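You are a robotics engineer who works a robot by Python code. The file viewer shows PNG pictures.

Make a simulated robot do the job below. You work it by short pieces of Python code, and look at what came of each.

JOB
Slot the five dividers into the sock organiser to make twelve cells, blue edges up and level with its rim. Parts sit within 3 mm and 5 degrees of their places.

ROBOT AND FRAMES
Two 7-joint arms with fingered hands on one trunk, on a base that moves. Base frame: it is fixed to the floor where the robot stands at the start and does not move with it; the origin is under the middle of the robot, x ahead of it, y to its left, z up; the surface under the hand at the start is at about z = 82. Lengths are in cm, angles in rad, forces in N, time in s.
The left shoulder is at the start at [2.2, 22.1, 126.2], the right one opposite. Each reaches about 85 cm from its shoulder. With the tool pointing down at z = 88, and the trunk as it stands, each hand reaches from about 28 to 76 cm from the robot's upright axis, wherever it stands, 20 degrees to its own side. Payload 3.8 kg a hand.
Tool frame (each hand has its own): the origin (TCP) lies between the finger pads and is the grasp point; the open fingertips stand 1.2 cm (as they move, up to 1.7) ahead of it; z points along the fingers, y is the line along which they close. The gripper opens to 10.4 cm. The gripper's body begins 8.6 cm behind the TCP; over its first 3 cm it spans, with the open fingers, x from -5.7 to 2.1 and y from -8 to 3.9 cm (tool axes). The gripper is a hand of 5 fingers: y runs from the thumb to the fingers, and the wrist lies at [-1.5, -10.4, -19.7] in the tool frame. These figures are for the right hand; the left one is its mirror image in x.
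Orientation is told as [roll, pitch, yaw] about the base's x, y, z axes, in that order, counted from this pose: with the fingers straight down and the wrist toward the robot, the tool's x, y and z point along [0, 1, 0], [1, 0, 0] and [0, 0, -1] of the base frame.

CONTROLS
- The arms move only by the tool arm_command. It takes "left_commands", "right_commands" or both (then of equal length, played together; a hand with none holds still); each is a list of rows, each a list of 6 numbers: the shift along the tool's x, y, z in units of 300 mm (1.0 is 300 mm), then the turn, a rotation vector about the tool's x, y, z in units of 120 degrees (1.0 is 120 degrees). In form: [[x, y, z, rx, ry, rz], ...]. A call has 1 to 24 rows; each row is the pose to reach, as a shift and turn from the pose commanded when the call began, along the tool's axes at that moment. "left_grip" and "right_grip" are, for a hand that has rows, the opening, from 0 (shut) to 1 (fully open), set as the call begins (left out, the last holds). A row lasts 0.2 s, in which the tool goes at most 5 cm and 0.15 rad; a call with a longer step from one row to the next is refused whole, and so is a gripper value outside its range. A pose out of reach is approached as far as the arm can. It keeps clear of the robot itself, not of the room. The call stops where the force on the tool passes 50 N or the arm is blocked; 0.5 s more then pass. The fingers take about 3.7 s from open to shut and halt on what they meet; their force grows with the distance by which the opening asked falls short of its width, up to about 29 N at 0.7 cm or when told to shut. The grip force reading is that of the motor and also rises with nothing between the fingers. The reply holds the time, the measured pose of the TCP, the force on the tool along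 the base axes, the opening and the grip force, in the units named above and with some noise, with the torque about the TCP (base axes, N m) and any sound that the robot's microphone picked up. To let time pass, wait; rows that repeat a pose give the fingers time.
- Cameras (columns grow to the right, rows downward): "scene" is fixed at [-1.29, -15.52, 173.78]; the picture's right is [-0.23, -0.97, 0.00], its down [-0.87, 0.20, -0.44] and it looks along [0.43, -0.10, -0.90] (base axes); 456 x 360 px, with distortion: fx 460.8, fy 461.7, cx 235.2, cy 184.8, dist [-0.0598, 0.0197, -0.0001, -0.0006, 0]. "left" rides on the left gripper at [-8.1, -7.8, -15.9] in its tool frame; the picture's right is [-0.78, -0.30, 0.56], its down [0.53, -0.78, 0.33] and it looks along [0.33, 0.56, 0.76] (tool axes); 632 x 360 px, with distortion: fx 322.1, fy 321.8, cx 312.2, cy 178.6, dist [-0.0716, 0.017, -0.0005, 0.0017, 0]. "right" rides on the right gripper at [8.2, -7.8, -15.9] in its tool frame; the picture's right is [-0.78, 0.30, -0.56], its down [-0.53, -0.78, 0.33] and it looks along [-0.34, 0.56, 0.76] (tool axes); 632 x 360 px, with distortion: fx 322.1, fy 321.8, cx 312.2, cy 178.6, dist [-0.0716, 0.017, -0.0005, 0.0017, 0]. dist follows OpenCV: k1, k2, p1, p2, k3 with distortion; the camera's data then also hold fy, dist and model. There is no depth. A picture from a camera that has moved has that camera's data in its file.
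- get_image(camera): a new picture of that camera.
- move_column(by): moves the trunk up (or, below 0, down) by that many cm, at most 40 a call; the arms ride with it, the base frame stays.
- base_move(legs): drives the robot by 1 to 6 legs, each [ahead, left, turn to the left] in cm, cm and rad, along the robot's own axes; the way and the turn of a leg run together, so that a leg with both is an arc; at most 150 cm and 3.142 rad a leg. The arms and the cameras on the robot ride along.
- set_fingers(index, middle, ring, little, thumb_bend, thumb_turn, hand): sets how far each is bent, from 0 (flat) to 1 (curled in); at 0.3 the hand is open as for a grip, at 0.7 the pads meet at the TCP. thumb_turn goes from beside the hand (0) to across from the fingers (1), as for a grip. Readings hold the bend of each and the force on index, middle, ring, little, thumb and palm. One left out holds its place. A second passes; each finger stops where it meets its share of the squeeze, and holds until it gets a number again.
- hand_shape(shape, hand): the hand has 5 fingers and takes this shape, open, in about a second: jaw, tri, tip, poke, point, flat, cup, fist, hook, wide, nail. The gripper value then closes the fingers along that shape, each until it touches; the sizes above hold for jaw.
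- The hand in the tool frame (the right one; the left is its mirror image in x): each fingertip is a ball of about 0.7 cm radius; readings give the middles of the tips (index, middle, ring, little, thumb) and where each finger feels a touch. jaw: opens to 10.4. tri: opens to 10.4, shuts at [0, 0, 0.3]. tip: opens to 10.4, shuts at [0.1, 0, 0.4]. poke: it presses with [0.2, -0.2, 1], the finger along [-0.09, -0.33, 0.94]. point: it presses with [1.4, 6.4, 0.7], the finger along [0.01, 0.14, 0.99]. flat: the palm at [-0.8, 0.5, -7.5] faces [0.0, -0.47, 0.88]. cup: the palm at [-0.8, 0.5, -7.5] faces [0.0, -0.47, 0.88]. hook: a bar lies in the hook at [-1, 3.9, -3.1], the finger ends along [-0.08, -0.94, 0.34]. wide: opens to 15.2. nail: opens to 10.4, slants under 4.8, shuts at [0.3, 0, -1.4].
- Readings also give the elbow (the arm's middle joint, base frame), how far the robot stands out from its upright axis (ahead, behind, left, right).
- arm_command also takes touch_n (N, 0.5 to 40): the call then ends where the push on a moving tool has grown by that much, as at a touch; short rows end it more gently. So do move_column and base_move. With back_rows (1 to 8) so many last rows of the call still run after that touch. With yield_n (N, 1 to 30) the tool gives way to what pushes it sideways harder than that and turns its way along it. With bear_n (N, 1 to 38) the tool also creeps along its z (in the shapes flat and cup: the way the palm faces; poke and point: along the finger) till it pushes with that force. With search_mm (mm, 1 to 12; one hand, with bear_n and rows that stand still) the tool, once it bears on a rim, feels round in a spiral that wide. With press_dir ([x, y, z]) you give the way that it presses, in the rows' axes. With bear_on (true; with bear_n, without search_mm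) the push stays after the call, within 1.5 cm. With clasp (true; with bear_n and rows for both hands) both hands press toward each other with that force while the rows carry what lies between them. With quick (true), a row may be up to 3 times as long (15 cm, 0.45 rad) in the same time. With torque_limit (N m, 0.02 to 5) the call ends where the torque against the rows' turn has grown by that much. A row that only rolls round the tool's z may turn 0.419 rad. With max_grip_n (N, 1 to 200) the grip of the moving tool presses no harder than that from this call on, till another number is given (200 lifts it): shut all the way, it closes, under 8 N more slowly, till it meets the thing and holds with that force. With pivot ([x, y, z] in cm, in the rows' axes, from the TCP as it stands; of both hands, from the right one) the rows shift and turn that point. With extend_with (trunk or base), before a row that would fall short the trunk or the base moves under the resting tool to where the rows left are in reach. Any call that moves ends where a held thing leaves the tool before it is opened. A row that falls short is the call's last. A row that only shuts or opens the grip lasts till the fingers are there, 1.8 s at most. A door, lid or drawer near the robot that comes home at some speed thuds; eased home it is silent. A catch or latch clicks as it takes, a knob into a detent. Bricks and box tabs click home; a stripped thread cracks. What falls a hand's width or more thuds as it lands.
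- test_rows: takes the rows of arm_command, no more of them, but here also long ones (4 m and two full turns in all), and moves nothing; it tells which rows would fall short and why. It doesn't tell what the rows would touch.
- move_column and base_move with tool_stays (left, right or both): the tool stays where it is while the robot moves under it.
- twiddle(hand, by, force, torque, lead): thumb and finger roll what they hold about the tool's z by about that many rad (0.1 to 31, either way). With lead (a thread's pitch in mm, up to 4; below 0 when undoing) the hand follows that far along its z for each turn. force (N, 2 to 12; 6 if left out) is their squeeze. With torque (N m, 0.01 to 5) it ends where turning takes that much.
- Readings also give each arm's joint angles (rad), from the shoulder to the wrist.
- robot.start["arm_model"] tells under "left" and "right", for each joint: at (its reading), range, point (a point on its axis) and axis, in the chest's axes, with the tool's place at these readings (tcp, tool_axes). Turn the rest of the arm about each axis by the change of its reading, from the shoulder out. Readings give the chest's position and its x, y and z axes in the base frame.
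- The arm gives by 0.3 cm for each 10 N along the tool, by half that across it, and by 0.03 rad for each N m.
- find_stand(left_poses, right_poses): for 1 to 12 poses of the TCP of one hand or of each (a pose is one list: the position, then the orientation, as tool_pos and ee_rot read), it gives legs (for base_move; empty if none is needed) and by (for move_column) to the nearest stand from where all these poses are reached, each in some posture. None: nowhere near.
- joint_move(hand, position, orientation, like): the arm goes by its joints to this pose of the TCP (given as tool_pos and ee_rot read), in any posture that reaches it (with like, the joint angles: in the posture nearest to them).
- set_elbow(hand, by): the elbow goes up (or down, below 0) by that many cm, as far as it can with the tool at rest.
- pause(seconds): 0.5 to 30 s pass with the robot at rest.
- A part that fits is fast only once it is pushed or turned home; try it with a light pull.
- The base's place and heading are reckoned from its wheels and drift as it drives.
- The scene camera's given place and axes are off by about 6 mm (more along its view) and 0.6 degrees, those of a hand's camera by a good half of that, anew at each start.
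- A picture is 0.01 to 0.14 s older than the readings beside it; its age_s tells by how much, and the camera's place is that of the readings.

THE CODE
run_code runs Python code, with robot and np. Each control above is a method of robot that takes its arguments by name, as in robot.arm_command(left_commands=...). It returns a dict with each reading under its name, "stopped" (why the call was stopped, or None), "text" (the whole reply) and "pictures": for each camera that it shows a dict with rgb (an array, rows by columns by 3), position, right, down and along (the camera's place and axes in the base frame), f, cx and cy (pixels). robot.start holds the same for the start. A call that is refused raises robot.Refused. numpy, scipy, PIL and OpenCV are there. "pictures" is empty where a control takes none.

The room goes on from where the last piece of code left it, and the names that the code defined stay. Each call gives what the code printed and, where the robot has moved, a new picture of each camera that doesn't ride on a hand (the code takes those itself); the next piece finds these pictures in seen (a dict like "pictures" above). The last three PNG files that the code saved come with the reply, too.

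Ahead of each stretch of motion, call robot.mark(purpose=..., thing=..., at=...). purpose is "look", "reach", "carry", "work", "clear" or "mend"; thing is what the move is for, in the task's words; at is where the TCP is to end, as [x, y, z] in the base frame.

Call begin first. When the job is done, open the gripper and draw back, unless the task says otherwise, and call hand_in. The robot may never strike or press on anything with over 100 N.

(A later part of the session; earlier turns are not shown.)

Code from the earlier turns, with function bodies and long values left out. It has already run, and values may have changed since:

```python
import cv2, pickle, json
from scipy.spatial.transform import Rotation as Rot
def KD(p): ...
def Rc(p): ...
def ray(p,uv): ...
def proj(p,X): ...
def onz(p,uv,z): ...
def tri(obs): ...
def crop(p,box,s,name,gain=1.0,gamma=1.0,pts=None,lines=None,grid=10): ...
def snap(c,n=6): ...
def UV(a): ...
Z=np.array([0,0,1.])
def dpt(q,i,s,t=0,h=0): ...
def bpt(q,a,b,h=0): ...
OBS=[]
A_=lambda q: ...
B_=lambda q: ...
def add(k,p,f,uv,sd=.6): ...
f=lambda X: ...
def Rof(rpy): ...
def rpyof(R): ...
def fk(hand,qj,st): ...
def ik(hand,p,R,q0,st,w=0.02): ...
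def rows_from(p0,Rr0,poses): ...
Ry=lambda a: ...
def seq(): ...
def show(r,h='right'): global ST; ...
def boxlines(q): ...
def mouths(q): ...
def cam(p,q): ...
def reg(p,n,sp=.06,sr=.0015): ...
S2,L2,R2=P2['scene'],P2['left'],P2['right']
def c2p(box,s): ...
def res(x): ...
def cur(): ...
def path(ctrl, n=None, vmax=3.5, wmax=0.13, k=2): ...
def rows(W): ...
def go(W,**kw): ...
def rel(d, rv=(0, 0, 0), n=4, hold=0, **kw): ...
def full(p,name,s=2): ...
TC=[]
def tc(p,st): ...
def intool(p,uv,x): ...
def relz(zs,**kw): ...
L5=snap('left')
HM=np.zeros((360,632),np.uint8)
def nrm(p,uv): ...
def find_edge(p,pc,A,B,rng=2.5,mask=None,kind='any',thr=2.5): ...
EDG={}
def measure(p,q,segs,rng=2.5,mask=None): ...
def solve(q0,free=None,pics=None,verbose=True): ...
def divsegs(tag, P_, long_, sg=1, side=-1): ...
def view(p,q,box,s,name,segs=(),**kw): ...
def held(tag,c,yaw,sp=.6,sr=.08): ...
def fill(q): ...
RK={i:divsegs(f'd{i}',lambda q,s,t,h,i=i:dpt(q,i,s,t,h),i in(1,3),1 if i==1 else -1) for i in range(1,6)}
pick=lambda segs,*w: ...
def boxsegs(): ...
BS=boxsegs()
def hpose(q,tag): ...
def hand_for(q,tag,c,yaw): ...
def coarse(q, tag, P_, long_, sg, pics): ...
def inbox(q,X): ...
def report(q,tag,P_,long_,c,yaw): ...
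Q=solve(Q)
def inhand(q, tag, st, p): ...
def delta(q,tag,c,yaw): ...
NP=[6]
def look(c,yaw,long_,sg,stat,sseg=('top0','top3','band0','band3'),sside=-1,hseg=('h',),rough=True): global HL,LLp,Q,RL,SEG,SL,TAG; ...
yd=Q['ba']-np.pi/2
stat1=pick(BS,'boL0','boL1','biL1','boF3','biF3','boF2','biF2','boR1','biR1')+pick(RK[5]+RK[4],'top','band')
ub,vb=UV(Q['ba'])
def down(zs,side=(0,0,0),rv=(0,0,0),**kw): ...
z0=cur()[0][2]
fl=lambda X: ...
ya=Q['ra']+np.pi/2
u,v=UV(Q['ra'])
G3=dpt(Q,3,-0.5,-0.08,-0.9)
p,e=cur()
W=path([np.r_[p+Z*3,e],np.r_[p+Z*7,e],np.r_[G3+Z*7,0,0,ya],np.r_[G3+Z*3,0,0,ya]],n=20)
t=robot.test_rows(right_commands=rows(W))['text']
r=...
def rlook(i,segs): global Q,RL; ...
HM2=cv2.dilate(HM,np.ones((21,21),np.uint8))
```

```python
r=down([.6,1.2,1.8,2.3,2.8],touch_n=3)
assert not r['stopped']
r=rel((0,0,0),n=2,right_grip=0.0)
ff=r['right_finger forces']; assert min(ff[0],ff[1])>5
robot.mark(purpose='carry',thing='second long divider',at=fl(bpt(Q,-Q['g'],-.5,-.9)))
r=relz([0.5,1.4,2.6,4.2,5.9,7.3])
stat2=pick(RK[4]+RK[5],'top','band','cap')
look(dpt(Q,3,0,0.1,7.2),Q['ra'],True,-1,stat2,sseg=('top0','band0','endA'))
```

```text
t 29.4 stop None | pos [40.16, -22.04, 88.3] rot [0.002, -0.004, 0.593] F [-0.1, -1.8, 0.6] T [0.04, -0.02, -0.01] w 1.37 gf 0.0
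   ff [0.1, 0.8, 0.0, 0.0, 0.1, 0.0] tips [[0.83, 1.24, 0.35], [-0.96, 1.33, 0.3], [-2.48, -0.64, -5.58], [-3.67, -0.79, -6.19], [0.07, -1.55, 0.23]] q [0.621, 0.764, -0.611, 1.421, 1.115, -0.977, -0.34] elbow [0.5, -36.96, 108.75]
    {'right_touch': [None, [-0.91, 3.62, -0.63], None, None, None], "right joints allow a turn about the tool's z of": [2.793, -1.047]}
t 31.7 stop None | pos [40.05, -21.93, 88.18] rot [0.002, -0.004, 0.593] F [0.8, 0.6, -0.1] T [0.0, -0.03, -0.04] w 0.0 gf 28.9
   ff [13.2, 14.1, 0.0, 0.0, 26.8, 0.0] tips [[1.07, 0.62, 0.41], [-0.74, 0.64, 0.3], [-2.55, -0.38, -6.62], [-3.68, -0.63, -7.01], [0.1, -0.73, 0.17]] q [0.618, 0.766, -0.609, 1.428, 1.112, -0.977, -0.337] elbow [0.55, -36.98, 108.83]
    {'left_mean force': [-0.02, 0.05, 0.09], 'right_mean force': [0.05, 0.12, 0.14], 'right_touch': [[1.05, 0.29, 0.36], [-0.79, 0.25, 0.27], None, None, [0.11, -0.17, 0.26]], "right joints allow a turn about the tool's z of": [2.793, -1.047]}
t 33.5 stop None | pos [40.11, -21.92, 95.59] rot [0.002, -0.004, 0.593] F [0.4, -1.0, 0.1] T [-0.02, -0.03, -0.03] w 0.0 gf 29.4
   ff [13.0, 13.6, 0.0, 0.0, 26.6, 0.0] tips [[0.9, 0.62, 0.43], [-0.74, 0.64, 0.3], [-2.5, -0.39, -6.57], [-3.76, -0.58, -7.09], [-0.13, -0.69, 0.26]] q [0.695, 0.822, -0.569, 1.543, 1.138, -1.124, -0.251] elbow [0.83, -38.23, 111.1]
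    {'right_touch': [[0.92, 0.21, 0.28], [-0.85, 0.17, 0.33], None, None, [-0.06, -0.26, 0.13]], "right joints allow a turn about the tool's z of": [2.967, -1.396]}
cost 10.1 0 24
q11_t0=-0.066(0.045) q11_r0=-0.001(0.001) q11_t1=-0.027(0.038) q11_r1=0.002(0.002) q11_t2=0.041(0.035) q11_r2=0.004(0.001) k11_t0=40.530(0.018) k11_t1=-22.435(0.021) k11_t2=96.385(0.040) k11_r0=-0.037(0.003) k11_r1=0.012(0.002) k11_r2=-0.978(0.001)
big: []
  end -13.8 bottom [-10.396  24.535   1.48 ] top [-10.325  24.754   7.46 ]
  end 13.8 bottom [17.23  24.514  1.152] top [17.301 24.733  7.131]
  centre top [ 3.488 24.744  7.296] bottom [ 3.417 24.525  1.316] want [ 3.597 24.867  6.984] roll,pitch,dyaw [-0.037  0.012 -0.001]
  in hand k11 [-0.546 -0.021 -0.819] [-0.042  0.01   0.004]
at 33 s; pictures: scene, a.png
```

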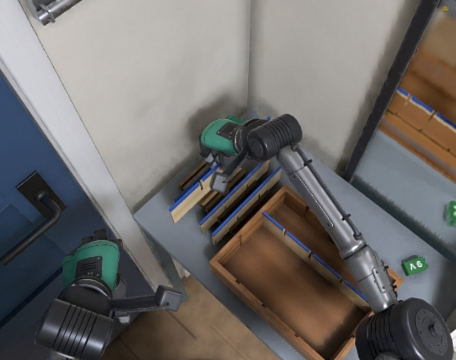

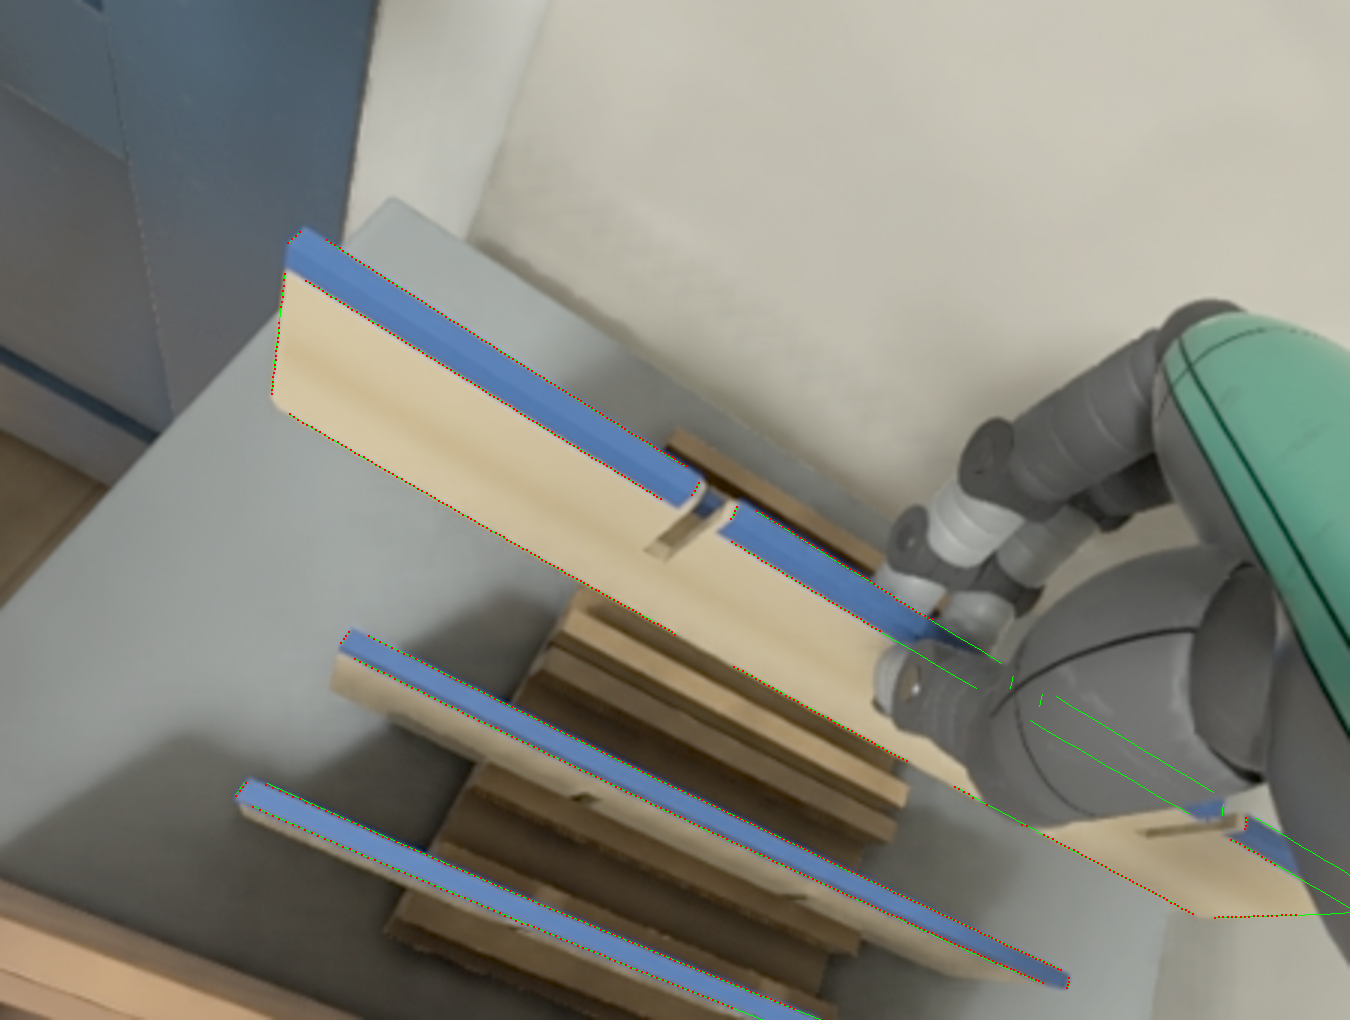

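```python
yd=Q['ba']+np.pi/2; c=bpt(Q,-Q['g'],0,Q['H']+1.0)
tg=hand_for(Q,TAG,c,yd); p,e=cur(); print(tg)
W=path([np.r_[p+Z*3-v*1,e],tg+[0,0,3,0,0,0],tg],n=19)
print(robot.test_rows(right_commands=rows(W))['text'])
qj=np.array(ST['right_joint angles'])
for w in list(W[::2])+[tg-[0,0,7,0,0,0]]:
    qj,er=ik('right',w[:3],Rof(w[3:]),qj,ST); pts=fk('right',qj,ST)[2]; print(qj.round(2),'elbow',f(pts[3]),'wrist',f(pts[5]))
crop(SL,(360,200,456,360),6,'b.png',gamma=.7); crop(S2,(360,200,456,360),6,'b.png',gamma=.7)
R9=[e[0] for k,e in EDG.items() if k[0]=='q07'][0]; crop(R9,(380,0,632,360),3,'c.png',grid=20)
```

```text
[ 15.635 -30.943  95.269  -0.01   -0.041   2.165]
every row is in reach
right fingertips at the last pose, as now bent (base frame): [[14.6, -31.1, 94.9], [16.0, -30.2, 95.0], [18.1, -30.3, 101.9], [19.2, -29.8, 102.4], [16.1, -31.7, 95.0]]
[ 0.69  0.84 -0.56  1.56  1.16 -1.14 -0.26] elbow [ 32.4 -21.  111.2] wrist [ 42.2  10.  116. ]
[ 0.64  0.92 -0.5   1.62  1.32 -1.18 -0.44] elbow [ 32.8 -23.4 112.1] wrist [ 43.2   7.4 117.3]
[ 0.58  0.98 -0.44  1.65  1.48 -1.24 -0.67] elbow [ 33.  -25.5 112.8] wrist [ 44.4   5.  117.8]
[ 0.52  1.04 -0.39  1.67  1.62 -1.31 -0.88] elbow [ 33.  -27.2 113.4] wrist [ 45.3   3.  118. ]
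[ 0.47  1.08 -0.35  1.68  1.73 -1.4  -1.08] elbow [ 33.  -28.6 114. ] wrist [ 46.1   1.4 117.9]
[ 0.42  1.13 -0.33  1.69  1.81 -1.49 -1.27] elbow [ 32.9 -29.7 114.7] wrist [ 46.6   0.1 117.8]
[ 0.37  1.17 -0.31  1.7   1.87 -1.59 -1.45] elbow [ 32.9 -30.8 115.5] wrist [ 46.7  -1.  117.6]
[ 0.32  1.22 -0.3   1.73  1.91 -1.67 -1.62] elbow [ 32.8 -31.9 116.4] wrist [ 46.5  -2.  117.1]
[ 0.26  1.26 -0.29  1.76  1.93 -1.72 -1.78] elbow [ 32.7 -32.9 117.3] wrist [ 45.9  -2.8 116.1]
[ 0.23  1.26 -0.31  1.76  1.91 -1.73 -1.86] elbow [ 32.6 -33.2 117.2] wrist [ 45.6  -3.1 114.6]
[ 0.21  1.16 -0.4   1.65  1.78 -1.66 -1.96] elbow [ 31.7 -32.2 114. ] wrist [ 45.6  -3.1 107.6]
at 33 s; pictures: scene, b.png, c.png
```

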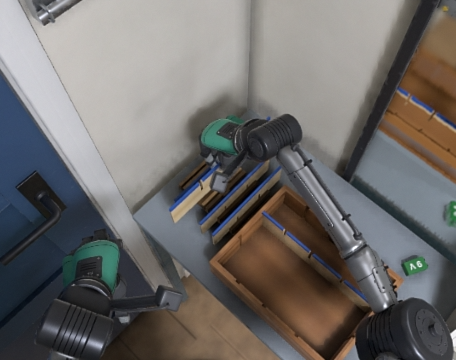

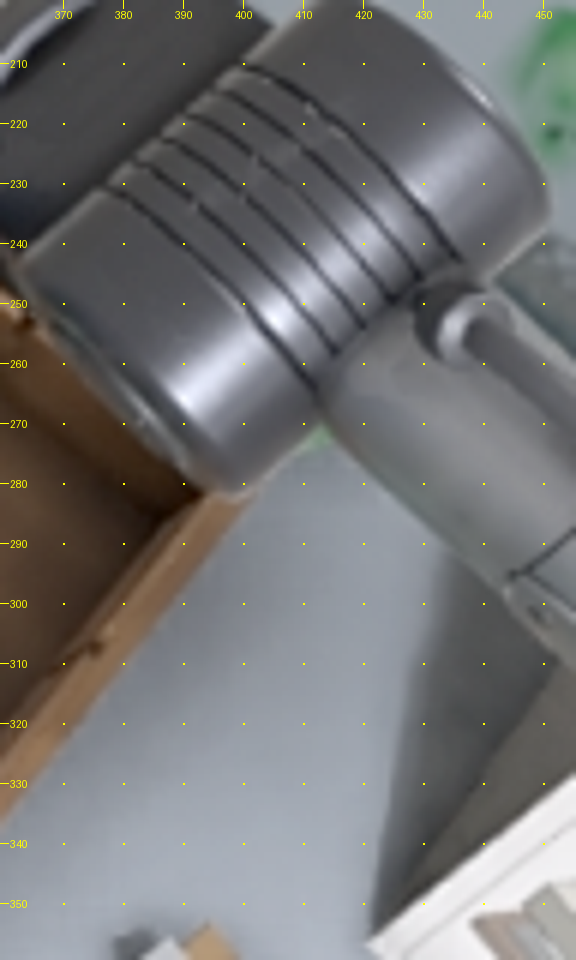

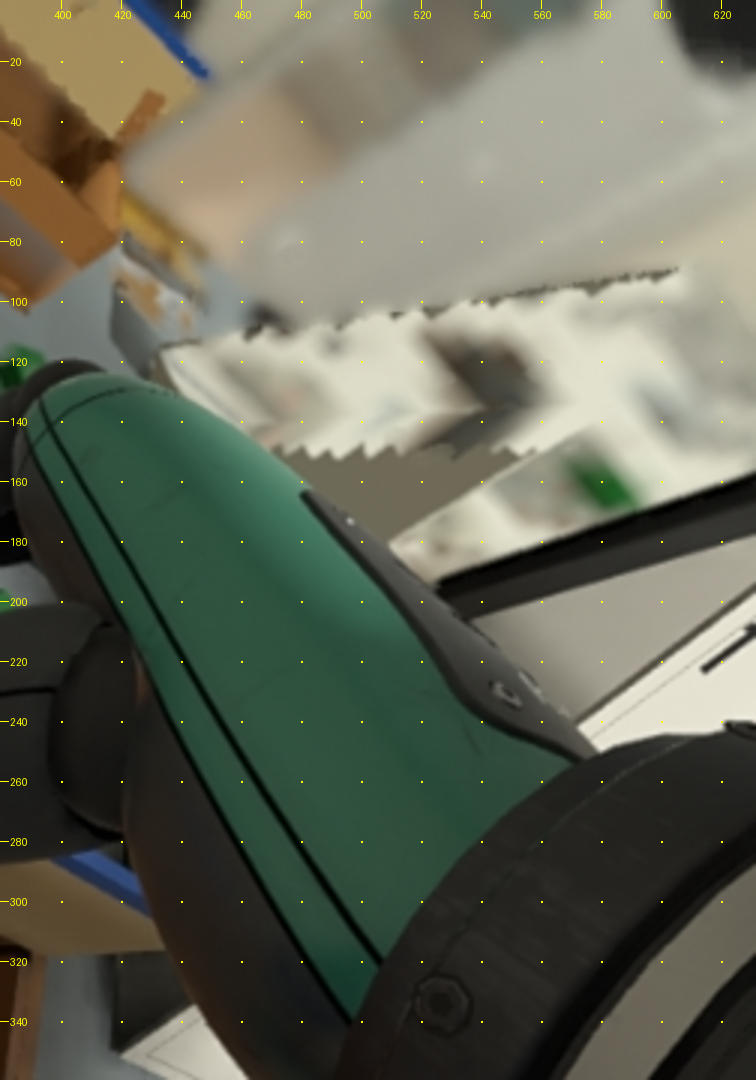

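```python
cs=cam(S2,Q);cr=cam(R9,Q)
o1,a1=ray(cs,(420.7,357));_,b1=ray(cs,(455.5,328)); n1=np.cross(a1,b1)
E=[]
for uv in [(419,350),(445,334),(571,241),(631,196)]:
    o2,d2=ray(cr,uv); X=o2+d2*((o1-o2)@n1)/(d2@n1); E.append(X); print(f(X))
print('bottom edge',f(onz(cr,(419,350),82.4)),f(onz(cr,(436,359),82.4)))
print('small thing',f(onz(cs,(390,357),83)))
# top corner from the mirror image
Em=[]
for X in E: Em.append(X+2*(65.5-X@u)*u)
print(proj(cr,Em)); dE=(E[-1]-E[0]); print([(f(E[0]+dE*k),proj(cr,(E[0]+dE*k)+2*(65.5-(E[0]+dE*k)@u)*u)) for k in (1.2,1.5,1.8)])
def segd(a,b,c,d):
    A=np.linspace(a,b,40);B=np.linspace(c,d,60); return np.linalg.norm(A[:,None]-B[None],axis=-1).min()
qj=np.array(ST['right_joint angles'])
for w in list(W[::3])+[tg-[0,0,7,0,0,0]]:
    qj,er=ik('right',w[:3],Rof(w[3:]),qj,ST); pts=fk('right',qj,ST)[2]; print(f(pts[3]),segd(pts[3],pts[5],E[0],E[0]+dE*1.6))
print('swivel')
for dq in (-.6,-.3,0,.3,.6,.9):
    q2,er=ik('right',tg[:3]-Z*7,Rof(tg[3:]),qj+np.array([dq,0,-dq,0,0,0,0]),ST); pts=fk('right',q2,ST)[2]; print(q2.round(2),f(pts[3]),segd(pts[3],pts[5],E[0],E[0]+dE*1.6))
```

```text
[ 41.8 -29.8  82.5]
[ 43.6 -29.6  86.1]
[ 52.  -29.5 100.5]
[ 55.2 -29.5 106.1]
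bottom edge [ 41.8 -29.9  82.4] [ 41.7 -33.2  82.4]
small thing [ 37.5 -25.3  83. ]
[[433.57  102.047]
 [448.442  97.557]
 [530.708  80.28 ]
 [578.047  69.846]]
[(array([ 57.9, -29.4, 110.9]), array([[629.117,  58.493]])), (array([ 61.9, -29.3, 118. ]), array([[743.562,  32.175]])), (array([ 65.9, -29.3, 125. ]), array([[1044.086,  -44.935]]))]
[ 32.4 -21.  111.2] 23.86625928927431
[ 32.9 -24.5 112.4] 23.0056062499745
[ 32.9 -27.1 113.3] 22.65343960499218
[ 32.9 -29.1 114.2] 22.30230090666785
[ 32.8 -30.8 115.3] 22.042834189823854
[ 32.7 -32.4 116.6] 21.952484660420534
[ 32.5 -33.2 117. ] 21.697263079987973
[ 31.6 -32.2 113.9] 20.287125437403233
swivel
[ 0.11  0.97 -0.14  1.65  1.6  -1.84 -1.94] [ 29.2 -31.5 109.5] 20.46166942740526
[ 0.13  1.05 -0.23  1.65  1.68 -1.77 -1.94] [ 30.2 -31.9 111.3] 20.318696623770865
[ 0.21  1.15 -0.38  1.65  1.78 -1.67 -1.96] [ 31.6 -32.2 113.9] 20.28712455534219
[ 0.39  1.26 -0.66  1.65  1.9  -1.56 -1.99] [ 33. -32. 117.] 20.493998471054006
[ 0.65  1.33 -1.    1.65  1.99 -1.47 -2.02] [ 33.9 -31.5 119.4] 20.81536456181324
[ 0.93  1.36 -1.33  1.65  2.06 -1.42 -2.05] [ 34.5 -31.  121.1] 21.126342720718824
at 33 s; pictures: none, as the robot has not moved
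```

```python
r=go(W)
stat3=pick(BS,'boR1','biR1','boR2','biR2','boN0','biN0','boN1','biN1','boL1','biL1')
look(c,yd,True,-1,stat3,sseg=('top0','top3','band0','band3'))
crop(RL,(55,120,135,195),10,'b.png',gamma=.5,grid=5);crop(RL,(340,290,440,350),10,'c.png',gamma=.5,grid=5)
```

```text
t 37.6 stop None | pos [15.52, -31.05, 95.34] rot [-0.013, -0.045, 2.164] F [-1.0, -0.4, -1.0] T [-0.03, 0.03, -0.03] w 0.0 gf 28.6
   ff [12.8, 13.8, 0.0, 0.0, 26.6, 0.0] tips [[0.9, 0.62, 0.43], [-0.74, 0.64, 0.3], [-2.5, -0.39, -6.57], [-3.76, -0.58, -7.09], [-0.13, -0.69, 0.26]] q [0.241, 1.283, -0.337, 1.752, 1.929, -1.712, -1.874] elbow [-9.21, -45.56, 117.82]
    {'right_touch': [[0.87, 0.23, 0.21], [-0.87, 0.25, 0.36], None, None, [-0.02, -0.16, 0.22]], "right joints allow a turn about the tool's z of": [2.269, -1.571]}
cost 14.9 0 23
q12_t0=0.178(0.047) q12_r0=-0.001(0.001) q12_t1=-0.053(0.042) q12_r1=0.002(0.002) q12_t2=0.169(0.027) q12_r2=-0.002(0.001) k12_t0=16.066(0.025) k12_t1=-30.571(0.022) k12_t2=96.009(0.031) k12_r0=-0.008(0.002) k12_r1=-0.008(0.002) k12_r2=0.604(0.001)
big: []
  end -13.8 bottom [ -3.243 -13.851   0.822] top [ -3.291 -13.901   6.806]
  end 13.8 bottom [-3.551 13.775  1.05 ] top [-3.598 13.725  7.033]
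  centre top [-3.444 -0.088  6.92 ] bottom [-3.397 -0.038  0.936] want [-3.408 -0.     6.984] roll,pitch,dyaw [-0.008 -0.008  0.011]
  in hand k12 [-0.609  0.051 -0.719] [-0.052  0.005  0.009]
at 38 s; pictures: scene, a.png, b.png, c.png
```

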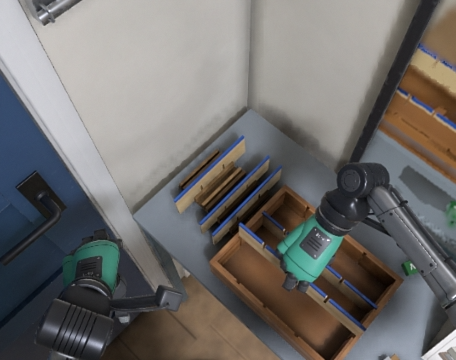

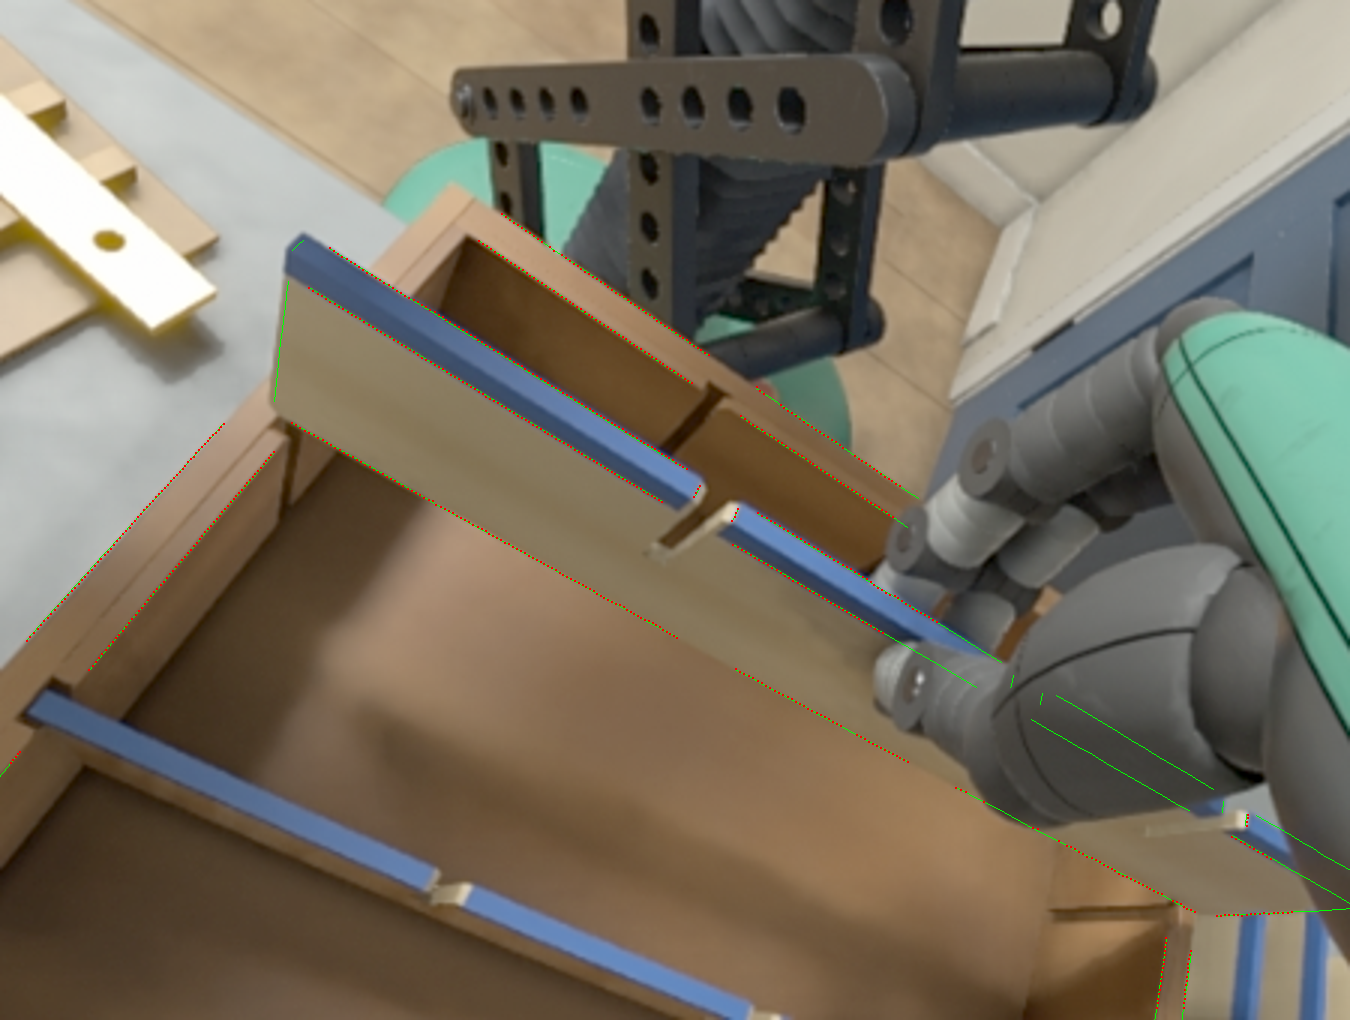

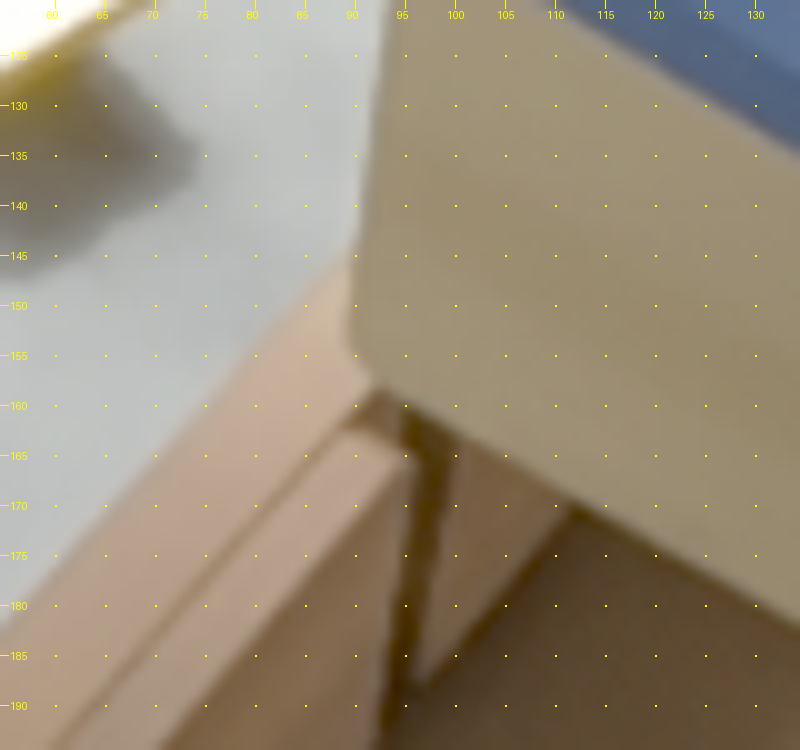

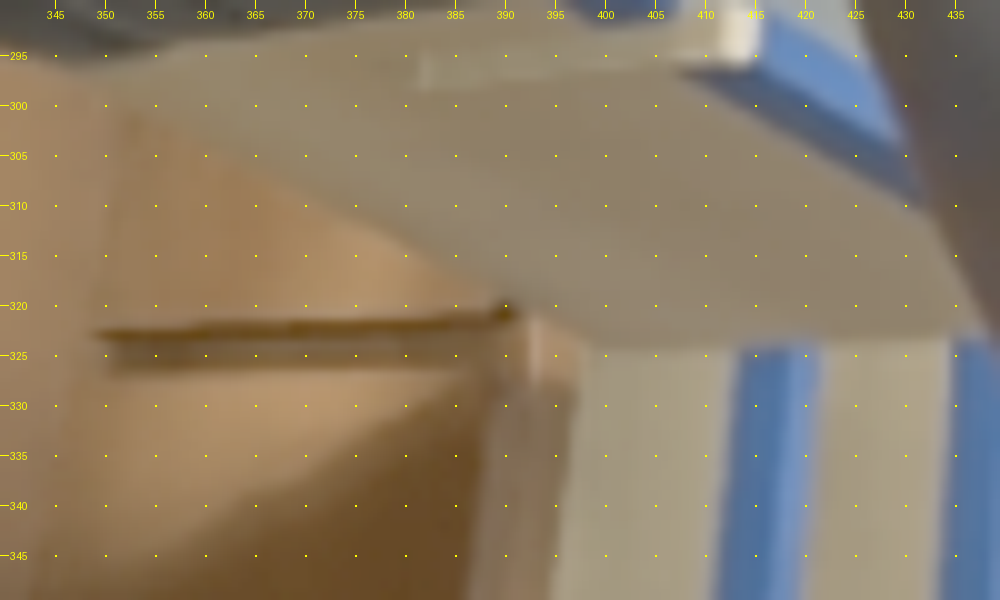

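```python
D1=held('in1',bpt(Q,Q['g'],0,0),Q['ba']-np.pi/2,.1,.005);Q=fill(Q)
sD1p=divsegs('i1',D1,True,1,side=1)
LLp=dict(LLp); print(LLp['position'],L5['position']); reg(LLp,'ql12',.09,.002); Q=fill(Q)
for o in list(OBS):
    if o[1] is L2 and o[0] in('NL','NLi','NLb','gN1','d4near','d5near','d2near'): add(o[0],LLp,*o[2:4],o[4])
for rng in (4,3,2.5):
    measure(RL,Q,SEG+stat3+pick(sD1p,'top2','top3','cap3','cap21')+pick(RK[4]+RK[5],'top'),rng,HM)
    print(measure(LLp,Q,pick(divsegs('h',HL,True,-1,1),'top3','band3','botB')+pick(BS,'boL0','boN','biN')+pick(RK[4]+RK[5],'top','band'),rng))
    Q=solve(Q,[TAG,RL['id'],'ql12','in1'],[RL,SL,LLp],rng==2.5)
report(Q,TAG,HL,True,inbox(Q,c),yd); inhand(Q,TAG,ST,RL); report(Q,'in1',D1,True,[Q['g'],0],Q['ba']-np.pi/2)
view(RL,Q,(0,20,450,360),3,'a.png',SEG+stat3,grid=0,gamma=.6); view(LLp,Q,(480,0,632,180),5,'b.png',divsegs('h',HL,True,-1,1),grid=0)
```

```text
[ 12.01 -10.01 119.42] [ 11.94 -10.13 119.42]
['htop3', 'hband3', 'hbotB', 'boL0', 'boN3', 'biN3', 'd4top0', 'd4band0', 'd5top0', 'd5band0']
['htop3', 'hband3', 'hbotB', 'boL0', 'boN2', 'boN3', 'biN3', 'd4top0', 'd4band0', 'd5top0', 'd5band0']
['htop3', 'hband3', 'hbotB', 'boL0', 'boN2', 'boN3', 'biN3', 'd4top0', 'd4band0', 'd5top0', 'd5band0']
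cost 43.8 7 42
q12_t0=0.114(0.042) q12_r0=-0.002(0.001) q12_t1=-0.064(0.036) q12_r1=0.004(0.001) q12_t2=0.168(0.021) q12_r2=-0.001(0.001) k12_t0=16.063(0.021) k12_t1=-30.666(0.015) k12_t2=96.110(0.020) k12_r0=-0.003(0.002) k12_r1=-0.007(0.002) k12_r2=0.604(0.001) in1_t0=19.970(0.018) in1_t1=-36.215(0.018) in1_t2=89.212(0.064) in1_r0=0.000(0.005) in1_r1=-0.004(0.005) in1_r2=-2.550(0.002) ql12_t0=0.089(0.056) ql12_r0=0.001(0.001) ql12_t1=0.000(0.047) ql12_r1=-0.000(0.001) ql12_t2=-0.029(0.050) ql12_r2=0.000(0.001)
big: [(('S12', 'htop0'), [-1.9, -2.2]), (('S12', 'htop3'), [-2.7, -2.8]), (('ql12', 'd5band0'), [2.3, -0.7])]
  end -13.8 bottom [ -3.206 -13.913   0.936] top [ -3.225 -13.957   6.919]
  end 13.8 bottom [-3.491 13.714  1.138] top [-3.51  13.67   7.122]
  centre top [-3.368 -0.144  7.021] bottom [-3.349 -0.1    1.037] want [-3.408 -0.     6.984] roll,pitch,dyaw [-0.003 -0.007  0.01 ]
  in hand k12 [-0.567 -0.009 -0.832] [-0.048  0.008  0.01 ]
  end -13.8 bottom [ 3.443 13.786 -5.911] top [ 3.443 13.807  0.073]
  end 13.8 bottom [  3.392 -13.842  -5.812] top [  3.392 -13.821   0.172]
  centre top [ 3.418 -0.007  0.122] bottom [ 3.418 -0.028 -5.862] want [3.408 0.   ] roll,pitch,dyaw [ 0.    -0.004 -0.002]
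at 38 s; pictures: a.png, b.png
```

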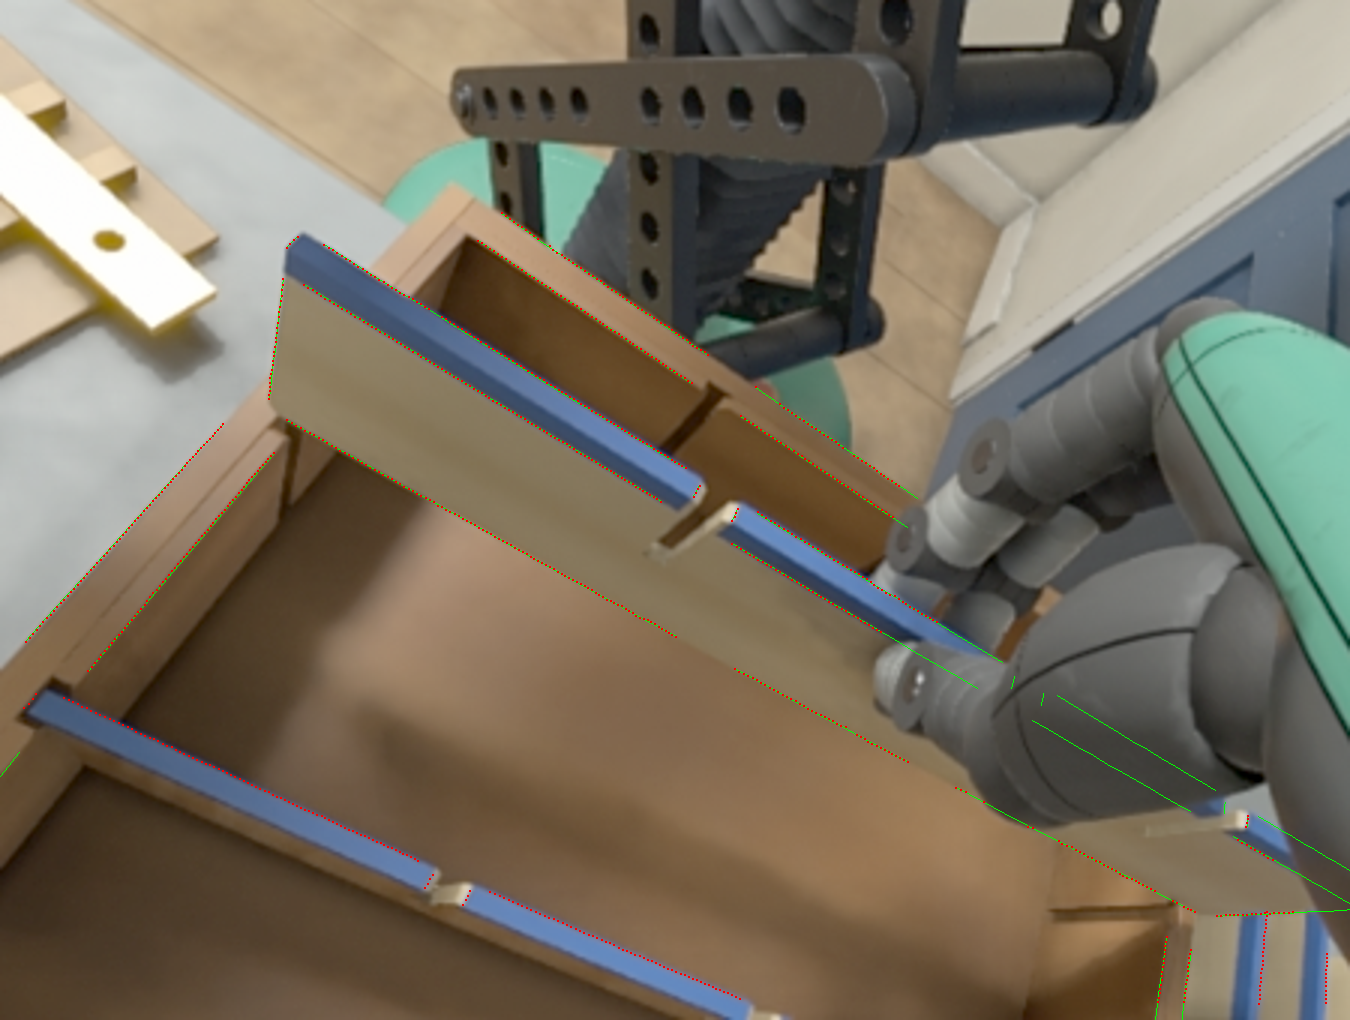

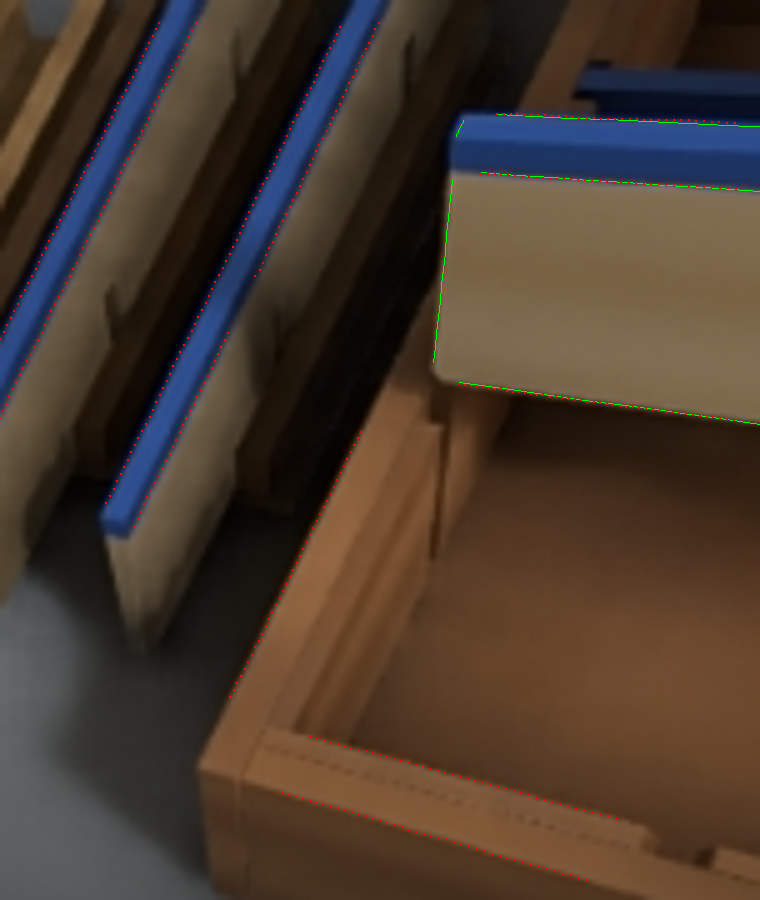

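```python
h0=inbox(Q,HL(Q,0,0,0))[2]
d,rv=delta(Q,TAG,bpt(Q,-Q['g'],0,h0),yd); print(d,rv); z0=cur()[0][2]
r=down([.3,.6,.9,1.2,1.5,1.9,2.3,2.7],side=d,rv=rv,touch_n=3)
look(bpt(Q,-Q['g'],0,h0-(z0-cur()[0][2])),yd,True,-1,stat3+pick(sD1p,'top2','top3','cap3','cap21'),hseg=('top','band','cap','botM','botB'),sseg=('top0','top3'),rough=bool(r['stopped']))
```

```text
[0.086 0.118 0.005] [-0.001  0.008 -0.01 ]
t 39.7 stop None | pos [15.78, -31.03, 92.68] rot [0.002, -0.046, 2.157] F [-0.9, 1.0, -0.1] T [0.03, 0.03, 0.0] w 0.0 gf 29.3
   ff [13.0, 13.8, 0.1, 0.0, 26.0, 0.1] tips [[0.9, 0.62, 0.43], [-0.74, 0.64, 0.3], [-2.5, -0.39, -6.57], [-3.76, -0.58, -7.09], [-0.13, -0.69, 0.26]] q [0.248, 1.225, -0.377, 1.703, 1.866, -1.7, -1.892] elbow [-8.94, -45.04, 116.14]
    {'right_touch': [[0.92, 0.21, 0.27], [-0.89, 0.2, 0.25], None, None, [0.01, -0.25, 0.22]], "right joints allow a turn about the tool's z of": [2.269, -1.571]}
cost 16.0 0 25
q13_t0=0.014(0.032) q13_r0=-0.002(0.001) q13_t1=-0.077(0.024) q13_r1=0.002(0.001) q13_t2=0.119(0.010) q13_r2=-0.001(0.001) k13_t0=16.247(0.015) k13_t1=-30.541(0.015) k13_t2=93.302(0.023) k13_r0=0.011(0.003) k13_r1=0.013(0.002) k13_r2=0.594(0.001)
big: []
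  end -13.8 bottom [ -3.416 -13.814  -1.586] top [ -3.353 -13.734   4.397]
  end 13.8 bottom [-3.446 13.812 -1.955] top [-3.383 13.892  4.028]
  centre top [-3.368  0.079  4.213] bottom [-3.431 -0.001 -1.77 ] want [-3.408 -0.     4.361] roll,pitch,dyaw [0.011 0.013 0.001]
  in hand k13 [-0.587  0.006 -0.777] [-0.036  0.015  0.009]
at 40 s; pictures: scene, a.png
```

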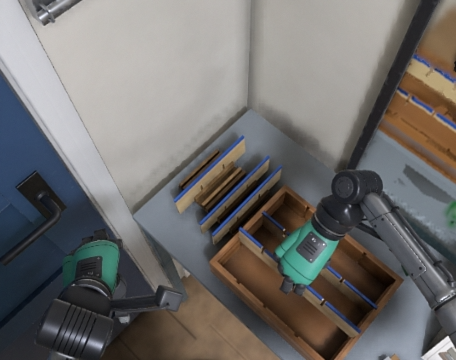

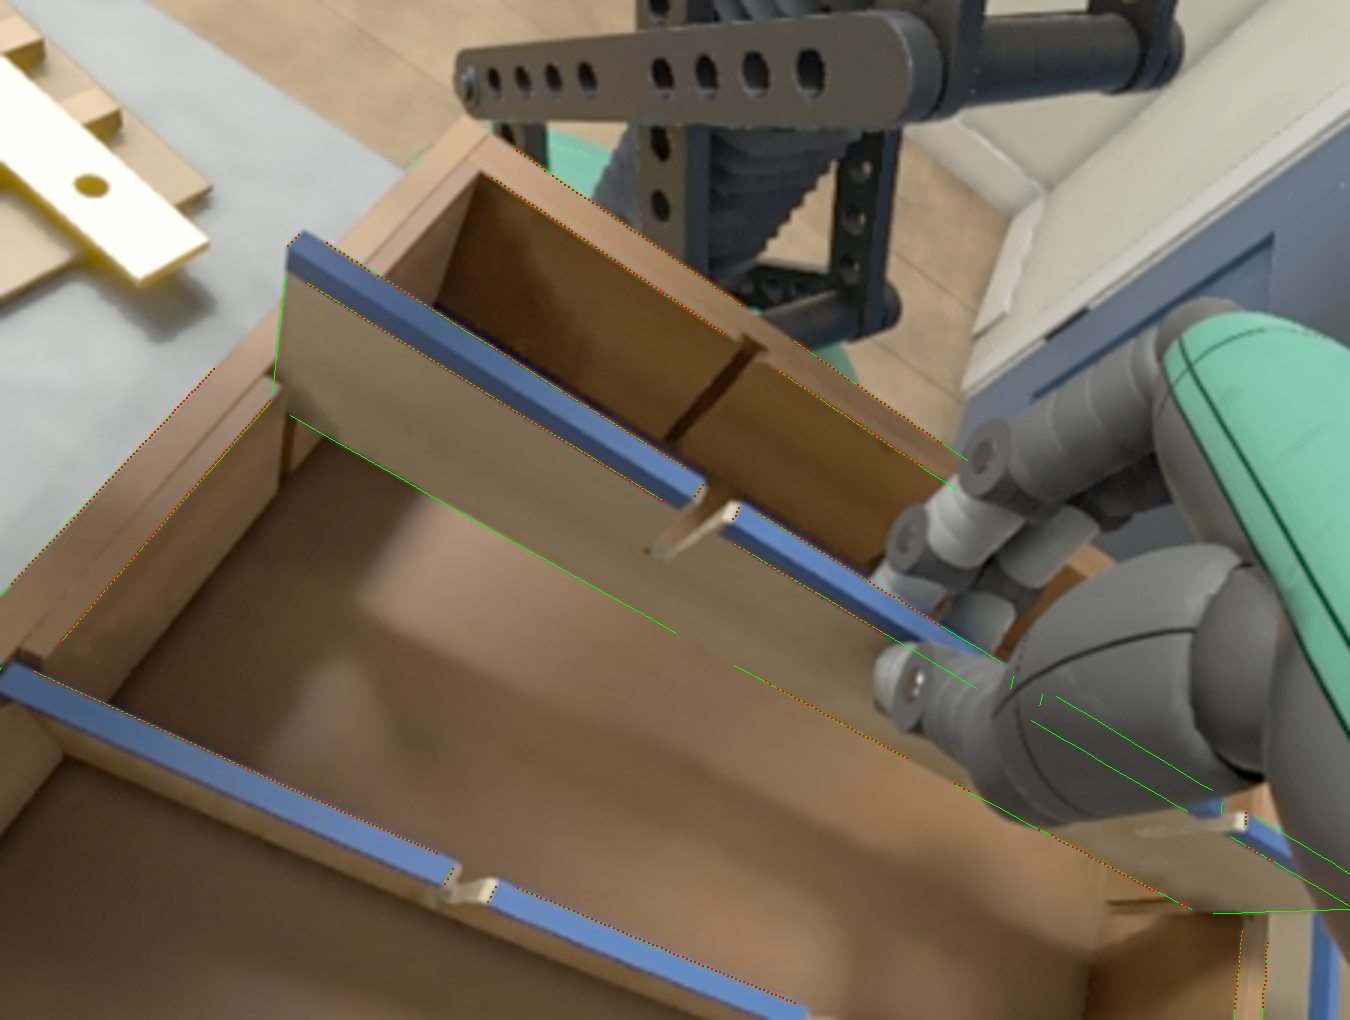

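```python
h0=inbox(Q,HL(Q,0,0,0))[2]
d,rv=delta(Q,TAG,bpt(Q,-Q['g'],0,h0),yd); print(d,rv); z0=cur()[0][2]
r=down([.5,1,1.5,2,2.5,3,3.5,3.9,4.2,4.4,4.6],side=d*.7,rv=rv*.7,touch_n=5)
look(bpt(Q,-Q['g'],0,h0-(z0-cur()[0][2])),yd,True,-1,stat3+pick(sD1p,'top2','top3','cap30','cap21'),hseg=('top','band','cap'),sseg=('top0','top3'),rough=False)
```

```text
[-0.078 -0.011 -0.007] [-0.001 -0.017 -0.001]
t 42.7 stop stopped in row 11 (right hand): the force on the tool changed by as much as was asked; the commanded pose now lies on the row's line, as far along as the tool got | pos [15.58, -30.99, 88.25] rot [-0.007, -0.037, 2.156] F [-1.1, 1.0, 1.4] T [0.05, 0.06, 0.01] w 0.0 gf 29.1
   ff [13.3, 14.0, 0.0, 0.0, 26.3, 0.0] tips [[0.9, 0.62, 0.43], [-0.74, 0.64, 0.3], [-2.5, -0.39, -6.57], [-3.76, -0.58, -7.09], [0.05, -0.63, 0.21]] q [0.223, 1.168, -0.417, 1.644, 1.791, -1.648, -1.957] elbow [-8.9, -44.35, 114.25]
    {'right_touch': [[0.93, 0.16, 0.28], [-0.87, 0.23, 0.39], None, None, [-0.03, -0.19, 0.24]], "right joints allow a turn about the tool's z of": [2.269, -1.571], 'stopped in row 11 (right hand)': "the force on the tool changed by as much as was asked; the commanded pose now lies on the row's line, as far along as the tool got"}
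cost 33.1 0 15
q14_t0=0.057(0.073) q14_r0=-0.000(0.002) q14_t1=-0.209(0.056) q14_r1=0.002(0.002) q14_t2=0.209(0.034) q14_r2=0.000(0.001) k14_t0=15.991(0.079) k14_t1=-30.558(0.057) k14_t2=88.835(0.039) k14_r0=0.536(0.014) k14_r1=0.001(0.004) k14_r2=0.593(0.002)
big: []
  end -13.8 bottom [ -6.555 -13.961  -5.387] top [ -3.5   -13.957  -0.242]
  end 13.8 bottom [-6.551 13.667 -5.413] top [-3.496 13.672 -0.268]
  centre top [-3.498 -0.143 -0.255] bottom [-6.553 -0.147 -5.4  ] want [-3.408 -0.    -0.217] roll,pitch,dyaw [ 0.536  0.001 -0.   ]
  in hand k14 [-0.618  0.063 -0.641] [0.497 0.008 0.008]
at 43 s; pictures: scene, a.png
```

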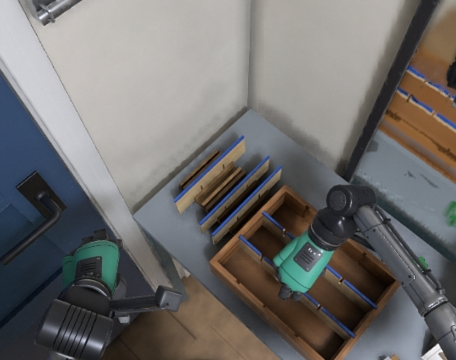

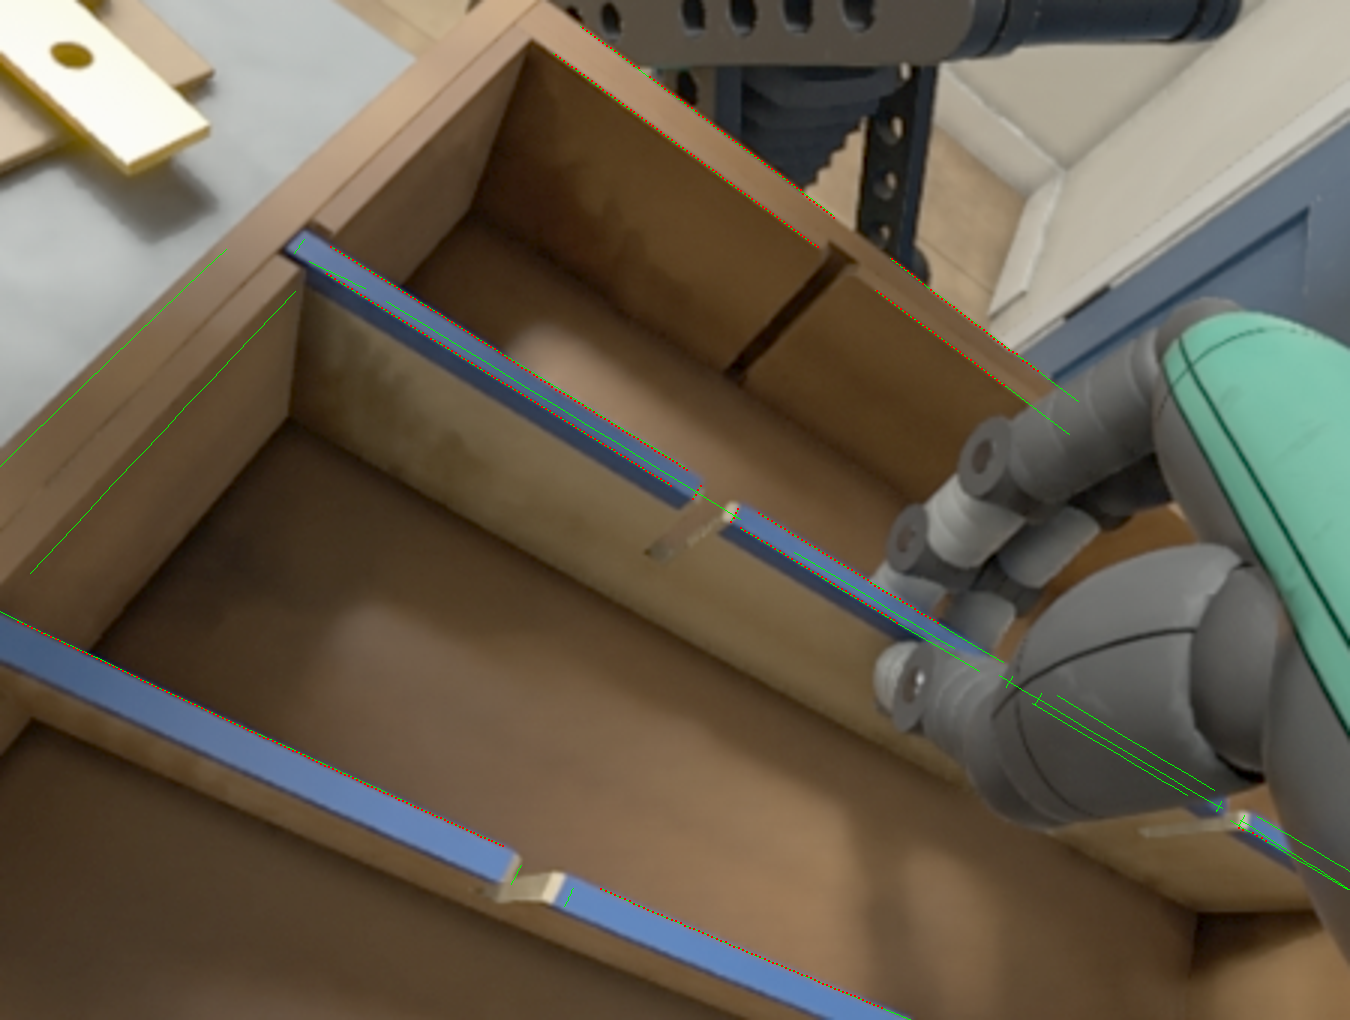

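```python
for k in [k for k in EDG if k[0] in('q14','S14')]: del EDG[k]
c2=cam(R2,Q)
for i,uvs in {2:[(179,93.5),(222.3,100)],4:[(182.3,134.5),(227.3,138)],5:[(184,156.3),(229.6,158)]}.items():
    o=[]
    for uv in uvs:
        a,dd=ray(c2,uv); X0=dpt(Q,i,0,-Q['T']/2); X=a+dd*((X0-a)@v)/(dd@v); o.append((round((X-X0)@u,2),round((X-X0)[2],2)))
    print('slots of',i,o)
robot.mark(purpose='clear',thing='second long divider',at=fl(cur()[0]))
r=rel((0,0,0.15),n=1,hold=2,right_grip=0.13)
assert r['right_gripper_width']>1
def to_rack(i,name,n):
    G=dpt(Q,i,0,-0.03,-0.9)
    robot.mark(purpose='reach',thing=name,at=fl(G))
    p,e=cur()
    W=path([np.r_[p+Z*3,e],np.r_[p+Z*7,e],np.r_[G+Z*7,0,0,ya],np.r_[G+Z*3,0,0,ya]],n=n)
    t=robot.test_rows(right_commands=rows(W))['text'];print(t.split('\n')[0]); assert t.startswith('every')
    return go(W)
r=to_rack(2,'first short divider',21)
pt,Rt=rlook(2,pick(RK[2]+RK[4]+RK[5],'top','cap','d2band'))
```

```text
slots of 2 [(-3.46, -3.07), (3.34, -3.16)]
slots of 4 [(-3.39, -3.11), (3.4, -3.11)]
slots of 5 [(-3.36, -3.09), (3.36, -3.0)]
t 43.8 stop None | pos [15.77, -31.14, 88.35] rot [-0.007, -0.037, 2.157] F [0.4, 0.9, 0.1] T [0.02, 0.0, 0.01] w 1.46 gf 0.1
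   ff [0.1, 0.0, 0.0, 0.0, 0.0, 0.0] tips [[0.9, 1.43, 0.38], [-0.81, 1.4, 0.27], [-2.49, -0.66, -6.1], [-3.66, -0.7, -6.66], [0.02, -1.42, 0.32]] q [0.227, 1.166, -0.417, 1.642, 1.791, -1.651, -1.957] elbow [-8.6, -44.36, 114.28]
    {'left_mean force': [0.01, 0.13, -0.11], 'right_mean force': [-0.48, 0.84, 0.03], "right joints allow a turn about the tool's z of": [2.269, -1.571]}
every row is in reach
t 48.4 stop None | pos [43.33, -20.55, 91.2] rot [-0.004, -0.002, 0.598] F [0.0, -0.5, -0.4] T [0.04, 0.02, 0.0] w 1.31 gf 0.1
   ff [0.1, 0.0, 0.0, 0.0, 0.0, 0.1] tips [[0.83, 1.35, 0.44], [-0.82, 1.43, 0.4], [-2.45, -0.76, -5.65], [-3.6, -0.78, -6.17], [0.02, -1.42, 0.32]] q [0.73, 0.66, -0.586, 1.323, 1.061, -1.066, -0.361] elbow [3.34, -34.69, 109.29]
    {"right joints allow a turn about the tool's z of": [2.443, -0.873]}
cost 5.1 0 4
q15_t0=-0.094(0.045) q15_r0=-0.000(0.002) q15_t1=-0.116(0.037) q15_r1=0.001(0.002) q15_t2=0.123(0.045) q15_r2=0.003(0.001)
big: []
tool by camera [ 43.523 -20.612  91.14 ] [-0.002 -0.003  0.592]
[array([10.058, -0.104,  2.241]), array([ 0.058, -0.088,  2.266]), array([-9.942, -0.072,  2.292])]
at 48 s; pictures: scene, a.png
```

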